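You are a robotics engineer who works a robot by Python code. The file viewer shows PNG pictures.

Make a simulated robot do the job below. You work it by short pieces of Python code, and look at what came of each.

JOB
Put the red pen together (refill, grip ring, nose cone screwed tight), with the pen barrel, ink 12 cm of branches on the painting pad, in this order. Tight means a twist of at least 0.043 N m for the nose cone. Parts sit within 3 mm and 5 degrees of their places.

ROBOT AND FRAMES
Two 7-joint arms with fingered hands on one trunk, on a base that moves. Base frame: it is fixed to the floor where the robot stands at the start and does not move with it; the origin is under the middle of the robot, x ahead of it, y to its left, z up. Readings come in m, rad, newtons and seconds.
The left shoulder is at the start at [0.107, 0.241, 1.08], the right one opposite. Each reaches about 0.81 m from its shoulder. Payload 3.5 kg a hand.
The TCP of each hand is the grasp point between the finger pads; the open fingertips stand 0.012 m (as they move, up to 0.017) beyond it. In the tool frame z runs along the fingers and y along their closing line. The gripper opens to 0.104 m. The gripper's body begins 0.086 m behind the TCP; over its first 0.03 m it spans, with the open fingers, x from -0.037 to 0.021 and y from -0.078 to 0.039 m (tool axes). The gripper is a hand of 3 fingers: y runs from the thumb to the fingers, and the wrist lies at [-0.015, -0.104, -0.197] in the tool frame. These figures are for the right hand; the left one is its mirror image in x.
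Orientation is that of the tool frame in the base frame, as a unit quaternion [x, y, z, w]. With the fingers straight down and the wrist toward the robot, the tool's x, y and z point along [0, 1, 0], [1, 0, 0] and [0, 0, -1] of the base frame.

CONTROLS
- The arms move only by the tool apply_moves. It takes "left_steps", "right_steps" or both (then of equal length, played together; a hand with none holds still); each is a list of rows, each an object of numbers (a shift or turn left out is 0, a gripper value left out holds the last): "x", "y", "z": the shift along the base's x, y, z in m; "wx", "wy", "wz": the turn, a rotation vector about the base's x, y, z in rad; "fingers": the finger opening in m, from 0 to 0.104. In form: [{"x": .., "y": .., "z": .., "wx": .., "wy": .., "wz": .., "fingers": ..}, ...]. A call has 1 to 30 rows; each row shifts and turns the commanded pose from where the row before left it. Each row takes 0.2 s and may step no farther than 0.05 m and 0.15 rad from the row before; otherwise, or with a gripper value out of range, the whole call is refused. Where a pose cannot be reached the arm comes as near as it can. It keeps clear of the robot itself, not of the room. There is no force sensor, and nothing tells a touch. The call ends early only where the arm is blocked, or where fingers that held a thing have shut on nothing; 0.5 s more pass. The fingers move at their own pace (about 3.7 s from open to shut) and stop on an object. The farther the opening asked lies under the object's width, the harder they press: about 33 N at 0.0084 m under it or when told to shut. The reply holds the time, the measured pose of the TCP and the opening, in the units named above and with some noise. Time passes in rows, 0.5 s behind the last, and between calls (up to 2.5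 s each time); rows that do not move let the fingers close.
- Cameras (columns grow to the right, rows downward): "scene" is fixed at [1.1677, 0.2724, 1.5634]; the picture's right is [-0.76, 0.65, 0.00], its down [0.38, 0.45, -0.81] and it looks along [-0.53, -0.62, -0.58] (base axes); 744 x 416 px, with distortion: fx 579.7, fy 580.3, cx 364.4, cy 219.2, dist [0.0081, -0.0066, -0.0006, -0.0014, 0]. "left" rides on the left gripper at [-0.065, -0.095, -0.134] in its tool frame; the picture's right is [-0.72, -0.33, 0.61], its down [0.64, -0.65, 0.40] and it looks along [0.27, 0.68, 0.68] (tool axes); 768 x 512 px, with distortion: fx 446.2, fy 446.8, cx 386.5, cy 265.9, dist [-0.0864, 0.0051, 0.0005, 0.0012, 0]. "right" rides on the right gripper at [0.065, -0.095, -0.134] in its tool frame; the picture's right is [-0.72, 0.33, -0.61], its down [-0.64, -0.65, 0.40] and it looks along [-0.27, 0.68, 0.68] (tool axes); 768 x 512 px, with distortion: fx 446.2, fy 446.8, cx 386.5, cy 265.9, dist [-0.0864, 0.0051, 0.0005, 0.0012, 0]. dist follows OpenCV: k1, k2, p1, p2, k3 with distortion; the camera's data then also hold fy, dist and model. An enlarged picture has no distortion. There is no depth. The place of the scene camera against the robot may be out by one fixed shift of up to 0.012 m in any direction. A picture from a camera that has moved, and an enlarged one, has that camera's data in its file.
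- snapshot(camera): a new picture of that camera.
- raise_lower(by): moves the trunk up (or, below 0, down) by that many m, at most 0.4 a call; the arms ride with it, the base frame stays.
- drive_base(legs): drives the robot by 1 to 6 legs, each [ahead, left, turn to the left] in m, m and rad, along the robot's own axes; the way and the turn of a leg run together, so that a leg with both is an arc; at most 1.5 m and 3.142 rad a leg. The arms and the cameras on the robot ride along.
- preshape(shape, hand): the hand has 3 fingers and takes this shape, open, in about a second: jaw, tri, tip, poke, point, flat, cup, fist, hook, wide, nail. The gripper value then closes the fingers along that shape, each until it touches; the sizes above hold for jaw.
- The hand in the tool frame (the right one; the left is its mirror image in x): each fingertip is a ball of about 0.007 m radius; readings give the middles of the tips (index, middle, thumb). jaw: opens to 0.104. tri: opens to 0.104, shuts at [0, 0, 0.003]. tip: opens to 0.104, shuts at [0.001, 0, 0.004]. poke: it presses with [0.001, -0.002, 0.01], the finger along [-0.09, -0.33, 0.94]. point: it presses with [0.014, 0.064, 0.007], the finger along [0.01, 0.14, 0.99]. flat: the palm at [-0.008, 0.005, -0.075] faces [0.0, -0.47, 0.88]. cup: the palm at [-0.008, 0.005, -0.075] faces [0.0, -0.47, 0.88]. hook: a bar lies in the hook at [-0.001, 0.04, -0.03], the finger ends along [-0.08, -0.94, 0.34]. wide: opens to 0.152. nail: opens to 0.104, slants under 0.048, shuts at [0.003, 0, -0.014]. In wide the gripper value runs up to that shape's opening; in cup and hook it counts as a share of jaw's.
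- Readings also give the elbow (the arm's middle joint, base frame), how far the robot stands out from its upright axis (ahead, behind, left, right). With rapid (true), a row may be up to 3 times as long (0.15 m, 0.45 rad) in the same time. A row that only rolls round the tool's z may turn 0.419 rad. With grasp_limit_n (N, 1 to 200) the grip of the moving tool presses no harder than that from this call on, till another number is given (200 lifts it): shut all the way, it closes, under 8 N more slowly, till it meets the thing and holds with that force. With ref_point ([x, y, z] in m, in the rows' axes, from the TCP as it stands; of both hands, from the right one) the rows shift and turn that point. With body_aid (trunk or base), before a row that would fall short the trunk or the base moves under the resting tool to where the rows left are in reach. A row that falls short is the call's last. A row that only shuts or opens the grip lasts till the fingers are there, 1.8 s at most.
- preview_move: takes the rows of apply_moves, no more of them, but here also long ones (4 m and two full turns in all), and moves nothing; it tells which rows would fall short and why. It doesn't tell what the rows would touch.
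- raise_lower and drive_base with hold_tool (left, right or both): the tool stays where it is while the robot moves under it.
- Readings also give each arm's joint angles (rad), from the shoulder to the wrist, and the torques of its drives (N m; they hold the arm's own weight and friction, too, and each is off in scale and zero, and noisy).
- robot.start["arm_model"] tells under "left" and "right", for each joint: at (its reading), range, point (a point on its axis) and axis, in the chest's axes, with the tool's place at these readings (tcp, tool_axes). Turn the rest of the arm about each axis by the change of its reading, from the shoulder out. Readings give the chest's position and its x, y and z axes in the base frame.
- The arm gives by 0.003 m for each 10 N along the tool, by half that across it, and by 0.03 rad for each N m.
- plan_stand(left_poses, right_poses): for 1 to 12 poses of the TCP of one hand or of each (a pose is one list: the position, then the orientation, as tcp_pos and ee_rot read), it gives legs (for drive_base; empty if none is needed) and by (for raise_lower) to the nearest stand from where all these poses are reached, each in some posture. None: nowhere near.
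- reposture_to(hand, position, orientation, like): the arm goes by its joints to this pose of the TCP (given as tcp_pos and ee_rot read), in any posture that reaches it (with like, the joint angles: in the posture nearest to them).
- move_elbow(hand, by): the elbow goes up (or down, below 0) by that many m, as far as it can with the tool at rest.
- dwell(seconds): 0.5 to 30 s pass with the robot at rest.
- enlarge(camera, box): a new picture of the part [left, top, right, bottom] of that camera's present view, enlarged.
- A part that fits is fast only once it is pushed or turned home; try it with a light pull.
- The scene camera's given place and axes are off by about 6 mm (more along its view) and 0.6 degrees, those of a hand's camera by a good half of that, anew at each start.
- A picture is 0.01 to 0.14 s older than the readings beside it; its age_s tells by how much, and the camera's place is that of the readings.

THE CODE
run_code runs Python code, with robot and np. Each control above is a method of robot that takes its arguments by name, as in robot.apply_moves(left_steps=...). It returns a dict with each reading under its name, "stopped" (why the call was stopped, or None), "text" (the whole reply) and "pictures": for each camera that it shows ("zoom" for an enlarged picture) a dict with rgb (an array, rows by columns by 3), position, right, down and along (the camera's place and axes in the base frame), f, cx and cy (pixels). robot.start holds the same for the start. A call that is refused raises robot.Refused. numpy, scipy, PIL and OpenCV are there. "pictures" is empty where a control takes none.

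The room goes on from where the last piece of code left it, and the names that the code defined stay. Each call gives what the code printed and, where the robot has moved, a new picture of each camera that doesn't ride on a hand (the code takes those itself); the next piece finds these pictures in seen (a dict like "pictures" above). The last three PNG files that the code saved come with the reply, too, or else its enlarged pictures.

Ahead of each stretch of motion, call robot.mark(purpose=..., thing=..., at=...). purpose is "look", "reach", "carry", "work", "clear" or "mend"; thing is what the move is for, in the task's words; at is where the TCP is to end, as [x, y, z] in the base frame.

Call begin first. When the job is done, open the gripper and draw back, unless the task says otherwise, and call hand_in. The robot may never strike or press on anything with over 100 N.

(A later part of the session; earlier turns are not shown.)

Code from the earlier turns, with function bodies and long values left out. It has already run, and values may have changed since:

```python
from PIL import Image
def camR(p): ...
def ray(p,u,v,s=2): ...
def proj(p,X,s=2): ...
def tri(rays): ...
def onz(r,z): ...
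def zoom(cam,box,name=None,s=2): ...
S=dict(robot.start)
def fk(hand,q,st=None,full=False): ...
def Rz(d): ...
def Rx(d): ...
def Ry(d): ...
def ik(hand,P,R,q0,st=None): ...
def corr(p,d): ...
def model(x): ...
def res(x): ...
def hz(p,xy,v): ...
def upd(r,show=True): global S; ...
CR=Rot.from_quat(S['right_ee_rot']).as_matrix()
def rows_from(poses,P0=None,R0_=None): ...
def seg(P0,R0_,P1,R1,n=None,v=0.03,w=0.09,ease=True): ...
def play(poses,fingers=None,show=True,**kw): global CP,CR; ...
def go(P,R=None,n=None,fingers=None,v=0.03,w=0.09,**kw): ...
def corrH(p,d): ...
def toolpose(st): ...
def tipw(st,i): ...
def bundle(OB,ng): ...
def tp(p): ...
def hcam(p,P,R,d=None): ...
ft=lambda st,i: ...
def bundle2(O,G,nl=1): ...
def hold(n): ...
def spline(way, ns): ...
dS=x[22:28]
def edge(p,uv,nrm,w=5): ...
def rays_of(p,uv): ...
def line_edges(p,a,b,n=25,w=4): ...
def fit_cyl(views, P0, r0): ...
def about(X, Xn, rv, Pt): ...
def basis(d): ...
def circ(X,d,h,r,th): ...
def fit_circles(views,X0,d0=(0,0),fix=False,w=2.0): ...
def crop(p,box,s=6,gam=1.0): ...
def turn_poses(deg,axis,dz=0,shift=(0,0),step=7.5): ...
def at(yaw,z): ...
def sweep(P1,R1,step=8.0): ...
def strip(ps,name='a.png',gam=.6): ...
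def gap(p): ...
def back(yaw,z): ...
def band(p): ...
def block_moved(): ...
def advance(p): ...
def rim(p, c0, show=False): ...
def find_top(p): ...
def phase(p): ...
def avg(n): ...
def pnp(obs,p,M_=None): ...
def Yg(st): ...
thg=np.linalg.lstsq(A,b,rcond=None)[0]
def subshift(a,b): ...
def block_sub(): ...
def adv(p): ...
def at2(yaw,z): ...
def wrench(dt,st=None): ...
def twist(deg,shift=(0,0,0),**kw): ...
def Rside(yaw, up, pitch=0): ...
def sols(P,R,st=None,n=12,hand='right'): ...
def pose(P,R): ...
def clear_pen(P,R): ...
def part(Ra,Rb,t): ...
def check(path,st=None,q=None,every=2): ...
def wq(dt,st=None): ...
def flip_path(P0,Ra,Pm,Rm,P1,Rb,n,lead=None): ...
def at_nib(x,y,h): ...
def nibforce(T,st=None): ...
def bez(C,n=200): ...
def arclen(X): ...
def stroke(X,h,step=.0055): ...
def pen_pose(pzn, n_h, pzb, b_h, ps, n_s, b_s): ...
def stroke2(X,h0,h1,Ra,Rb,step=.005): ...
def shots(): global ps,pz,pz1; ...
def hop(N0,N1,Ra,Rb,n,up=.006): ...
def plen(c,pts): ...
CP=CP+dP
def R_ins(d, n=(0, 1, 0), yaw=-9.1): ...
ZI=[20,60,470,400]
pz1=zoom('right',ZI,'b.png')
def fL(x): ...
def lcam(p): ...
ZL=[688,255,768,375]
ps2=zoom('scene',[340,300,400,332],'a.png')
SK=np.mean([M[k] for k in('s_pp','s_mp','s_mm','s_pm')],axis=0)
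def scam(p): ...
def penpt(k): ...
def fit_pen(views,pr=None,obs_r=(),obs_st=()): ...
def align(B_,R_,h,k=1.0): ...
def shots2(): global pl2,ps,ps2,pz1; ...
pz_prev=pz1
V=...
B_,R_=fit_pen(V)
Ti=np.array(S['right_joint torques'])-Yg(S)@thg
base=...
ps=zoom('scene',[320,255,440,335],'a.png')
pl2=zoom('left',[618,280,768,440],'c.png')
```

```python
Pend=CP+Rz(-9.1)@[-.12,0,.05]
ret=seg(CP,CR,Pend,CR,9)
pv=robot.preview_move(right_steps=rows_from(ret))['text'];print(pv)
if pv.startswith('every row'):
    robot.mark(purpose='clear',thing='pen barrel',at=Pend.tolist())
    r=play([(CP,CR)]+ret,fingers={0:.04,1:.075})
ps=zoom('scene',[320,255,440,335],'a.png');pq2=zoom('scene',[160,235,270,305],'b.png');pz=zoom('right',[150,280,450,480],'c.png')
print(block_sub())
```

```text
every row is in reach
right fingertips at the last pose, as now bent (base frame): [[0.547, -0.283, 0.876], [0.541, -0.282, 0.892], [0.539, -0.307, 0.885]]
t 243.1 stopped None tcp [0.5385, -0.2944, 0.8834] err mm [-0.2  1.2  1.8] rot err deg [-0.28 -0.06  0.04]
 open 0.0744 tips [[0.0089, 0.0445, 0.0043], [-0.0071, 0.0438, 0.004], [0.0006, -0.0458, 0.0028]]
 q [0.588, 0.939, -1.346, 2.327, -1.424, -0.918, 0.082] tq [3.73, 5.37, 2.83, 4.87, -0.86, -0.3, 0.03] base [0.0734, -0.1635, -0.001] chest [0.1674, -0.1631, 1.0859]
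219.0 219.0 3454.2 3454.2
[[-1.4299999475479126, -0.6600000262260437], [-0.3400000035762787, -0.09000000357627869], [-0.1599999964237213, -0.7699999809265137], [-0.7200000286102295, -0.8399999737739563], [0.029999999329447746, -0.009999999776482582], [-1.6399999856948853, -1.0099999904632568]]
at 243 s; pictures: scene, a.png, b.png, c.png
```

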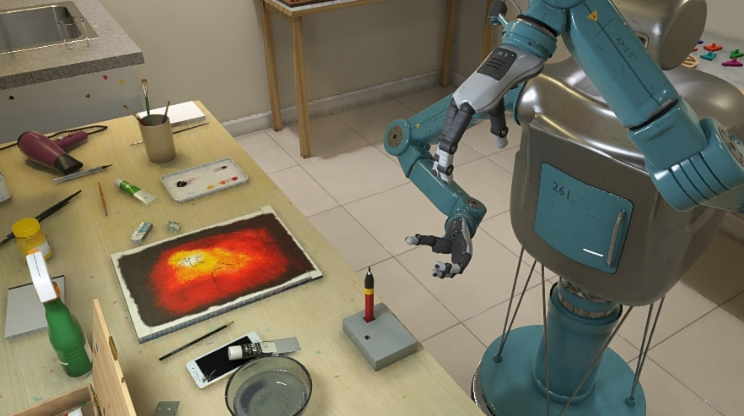

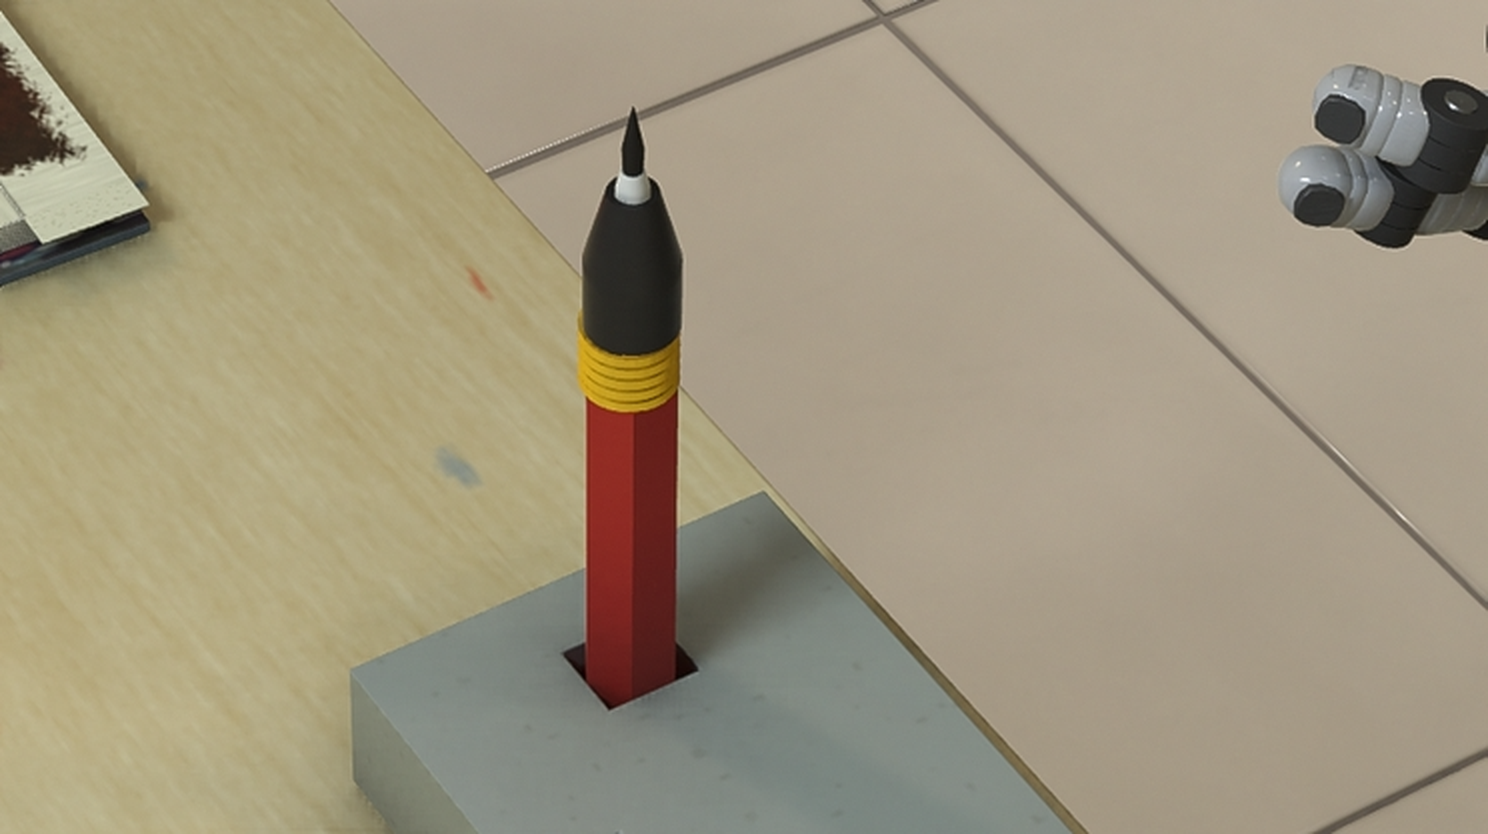

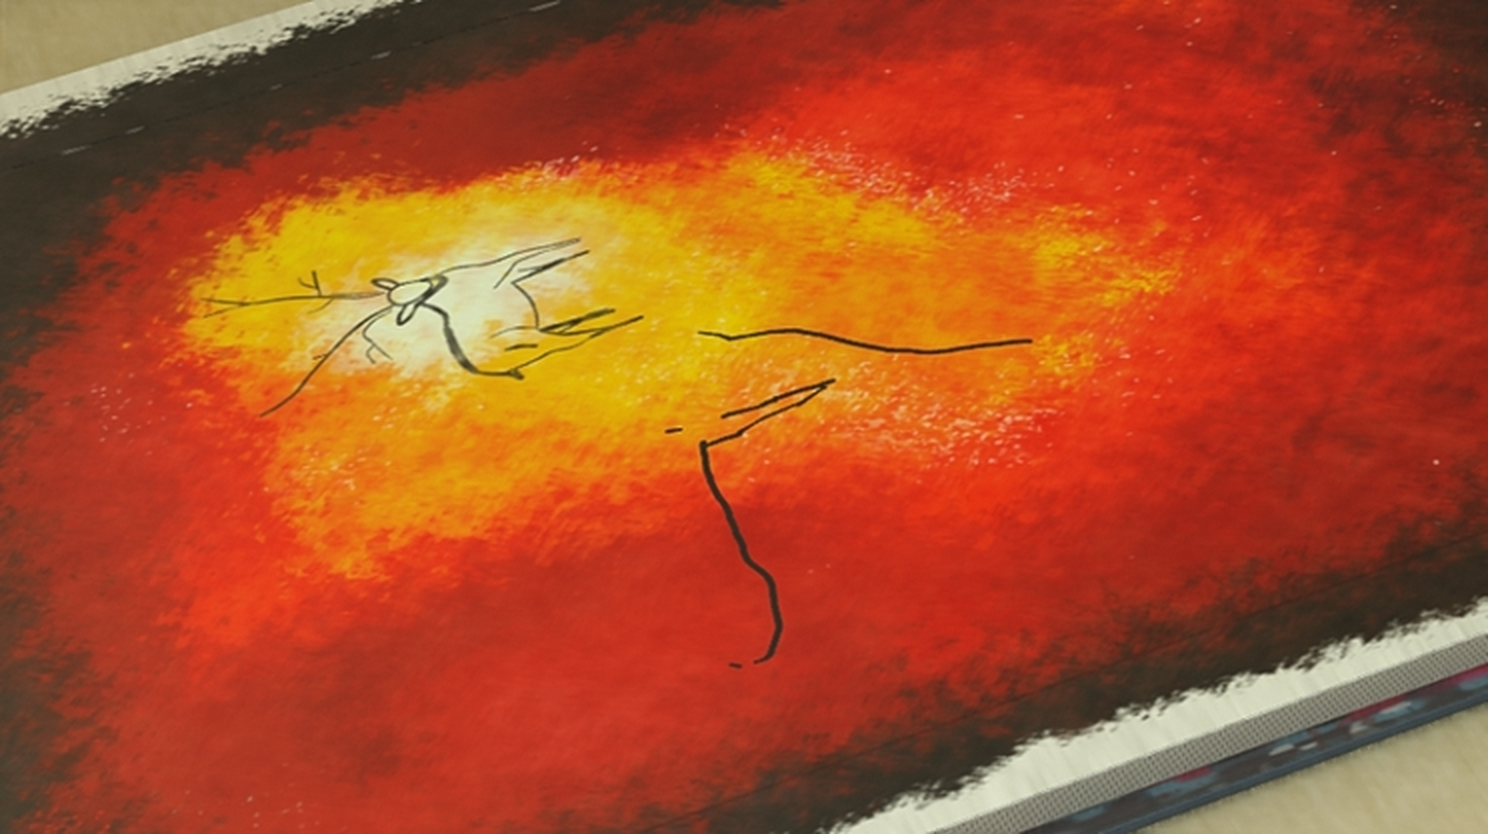

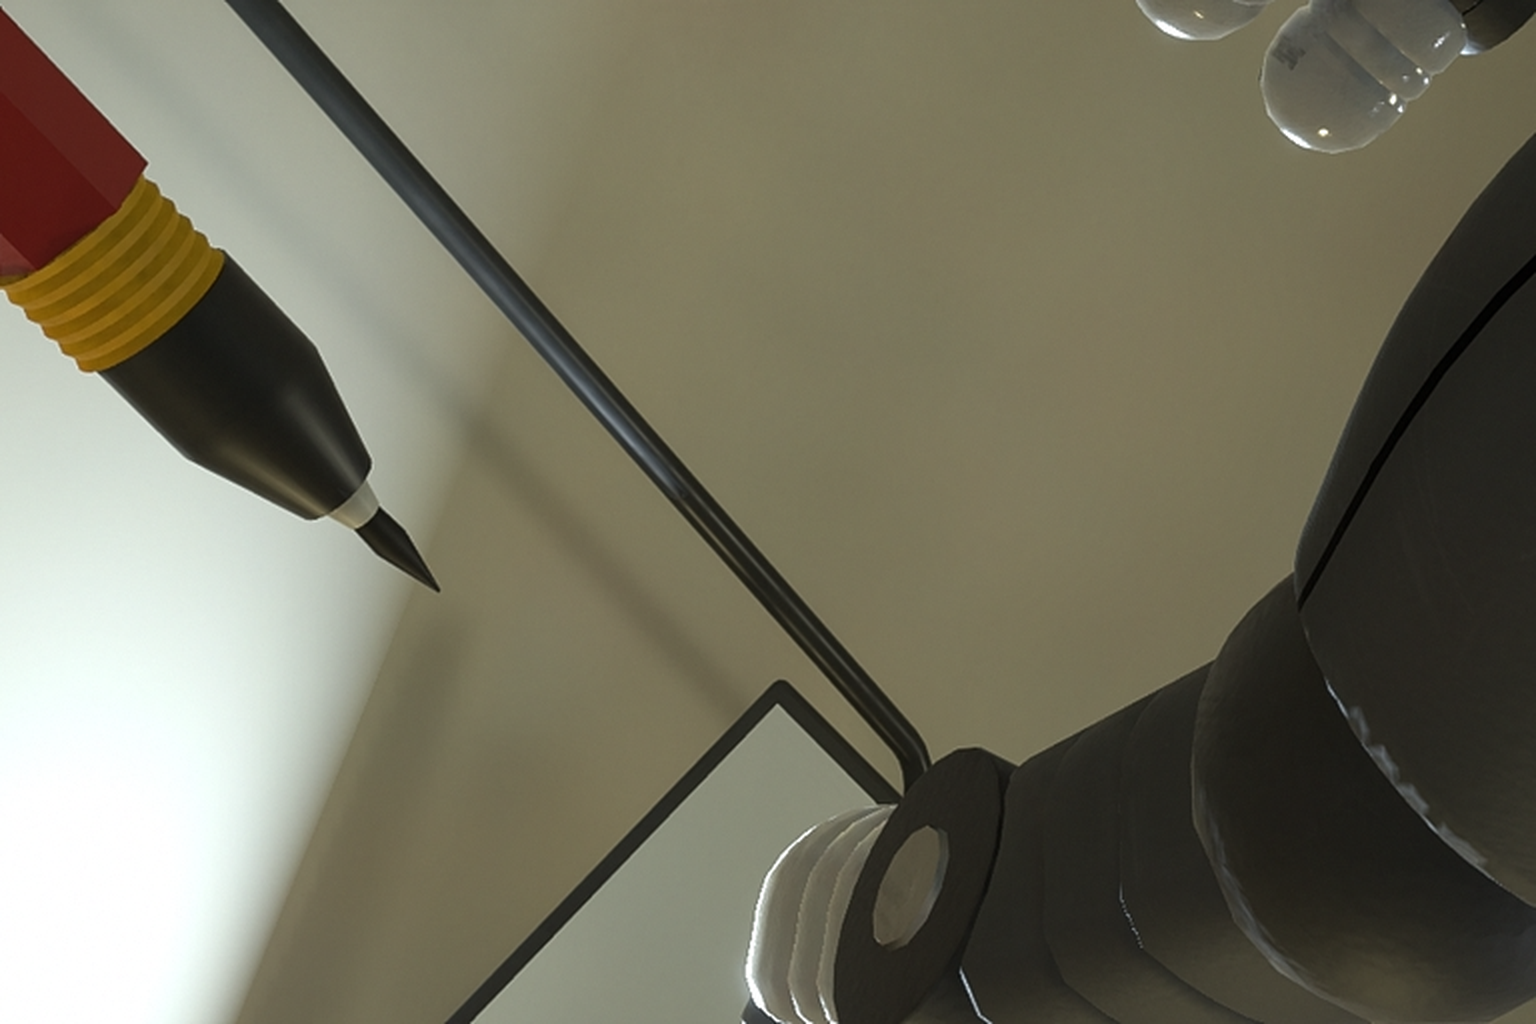

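```python
cs=corr(pq2,dS)
L=[plen(cs,p) for p in[[(700,333),(731,338),(762,332),(796,330),(830,337),(880,348),(925,352),(975,346),(1031,341)],[(723,416),(775,400),(833,380)],[(824,387),(804,401),(765,418),(740,434),(704,444),(709,478),(726,505),(748,561),(769,577),(779,624),(771,656),(755,662)]]]
print(np.round(L,4),sum(L))
now=robot.snapshot(camera='scene')['pictures']['scene']['rgb'];st=robot.start['pictures']['scene']['rgb']
Image.fromarray(np.vstack([st,now])).save('a.png')
```

```text
[0.0625 0.0204 0.0893] 0.17223492706771565
at 243 s; pictures: a.png
```

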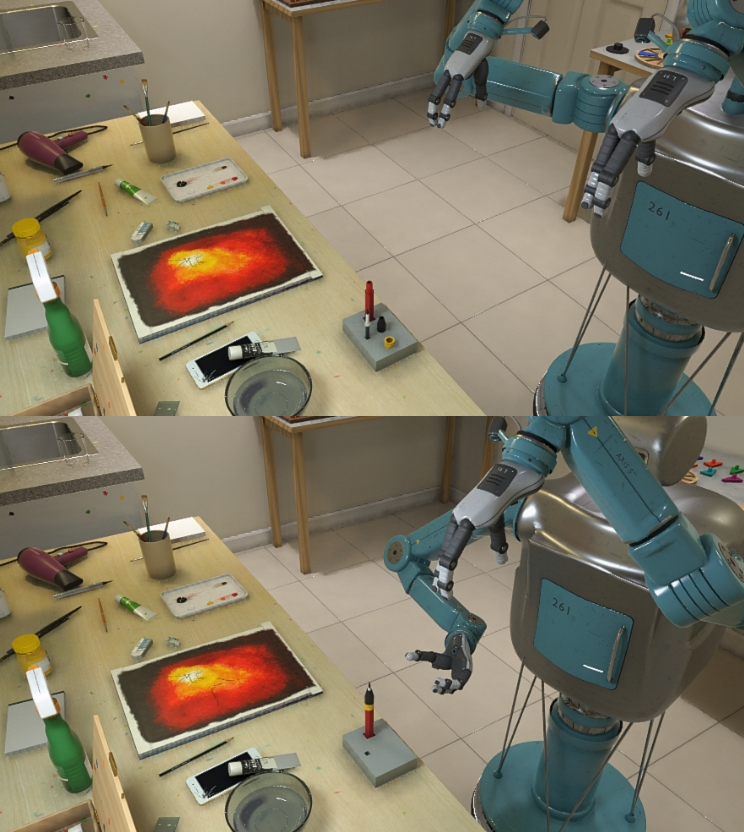

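Request:
hand_in()

```text
Handed in.
```

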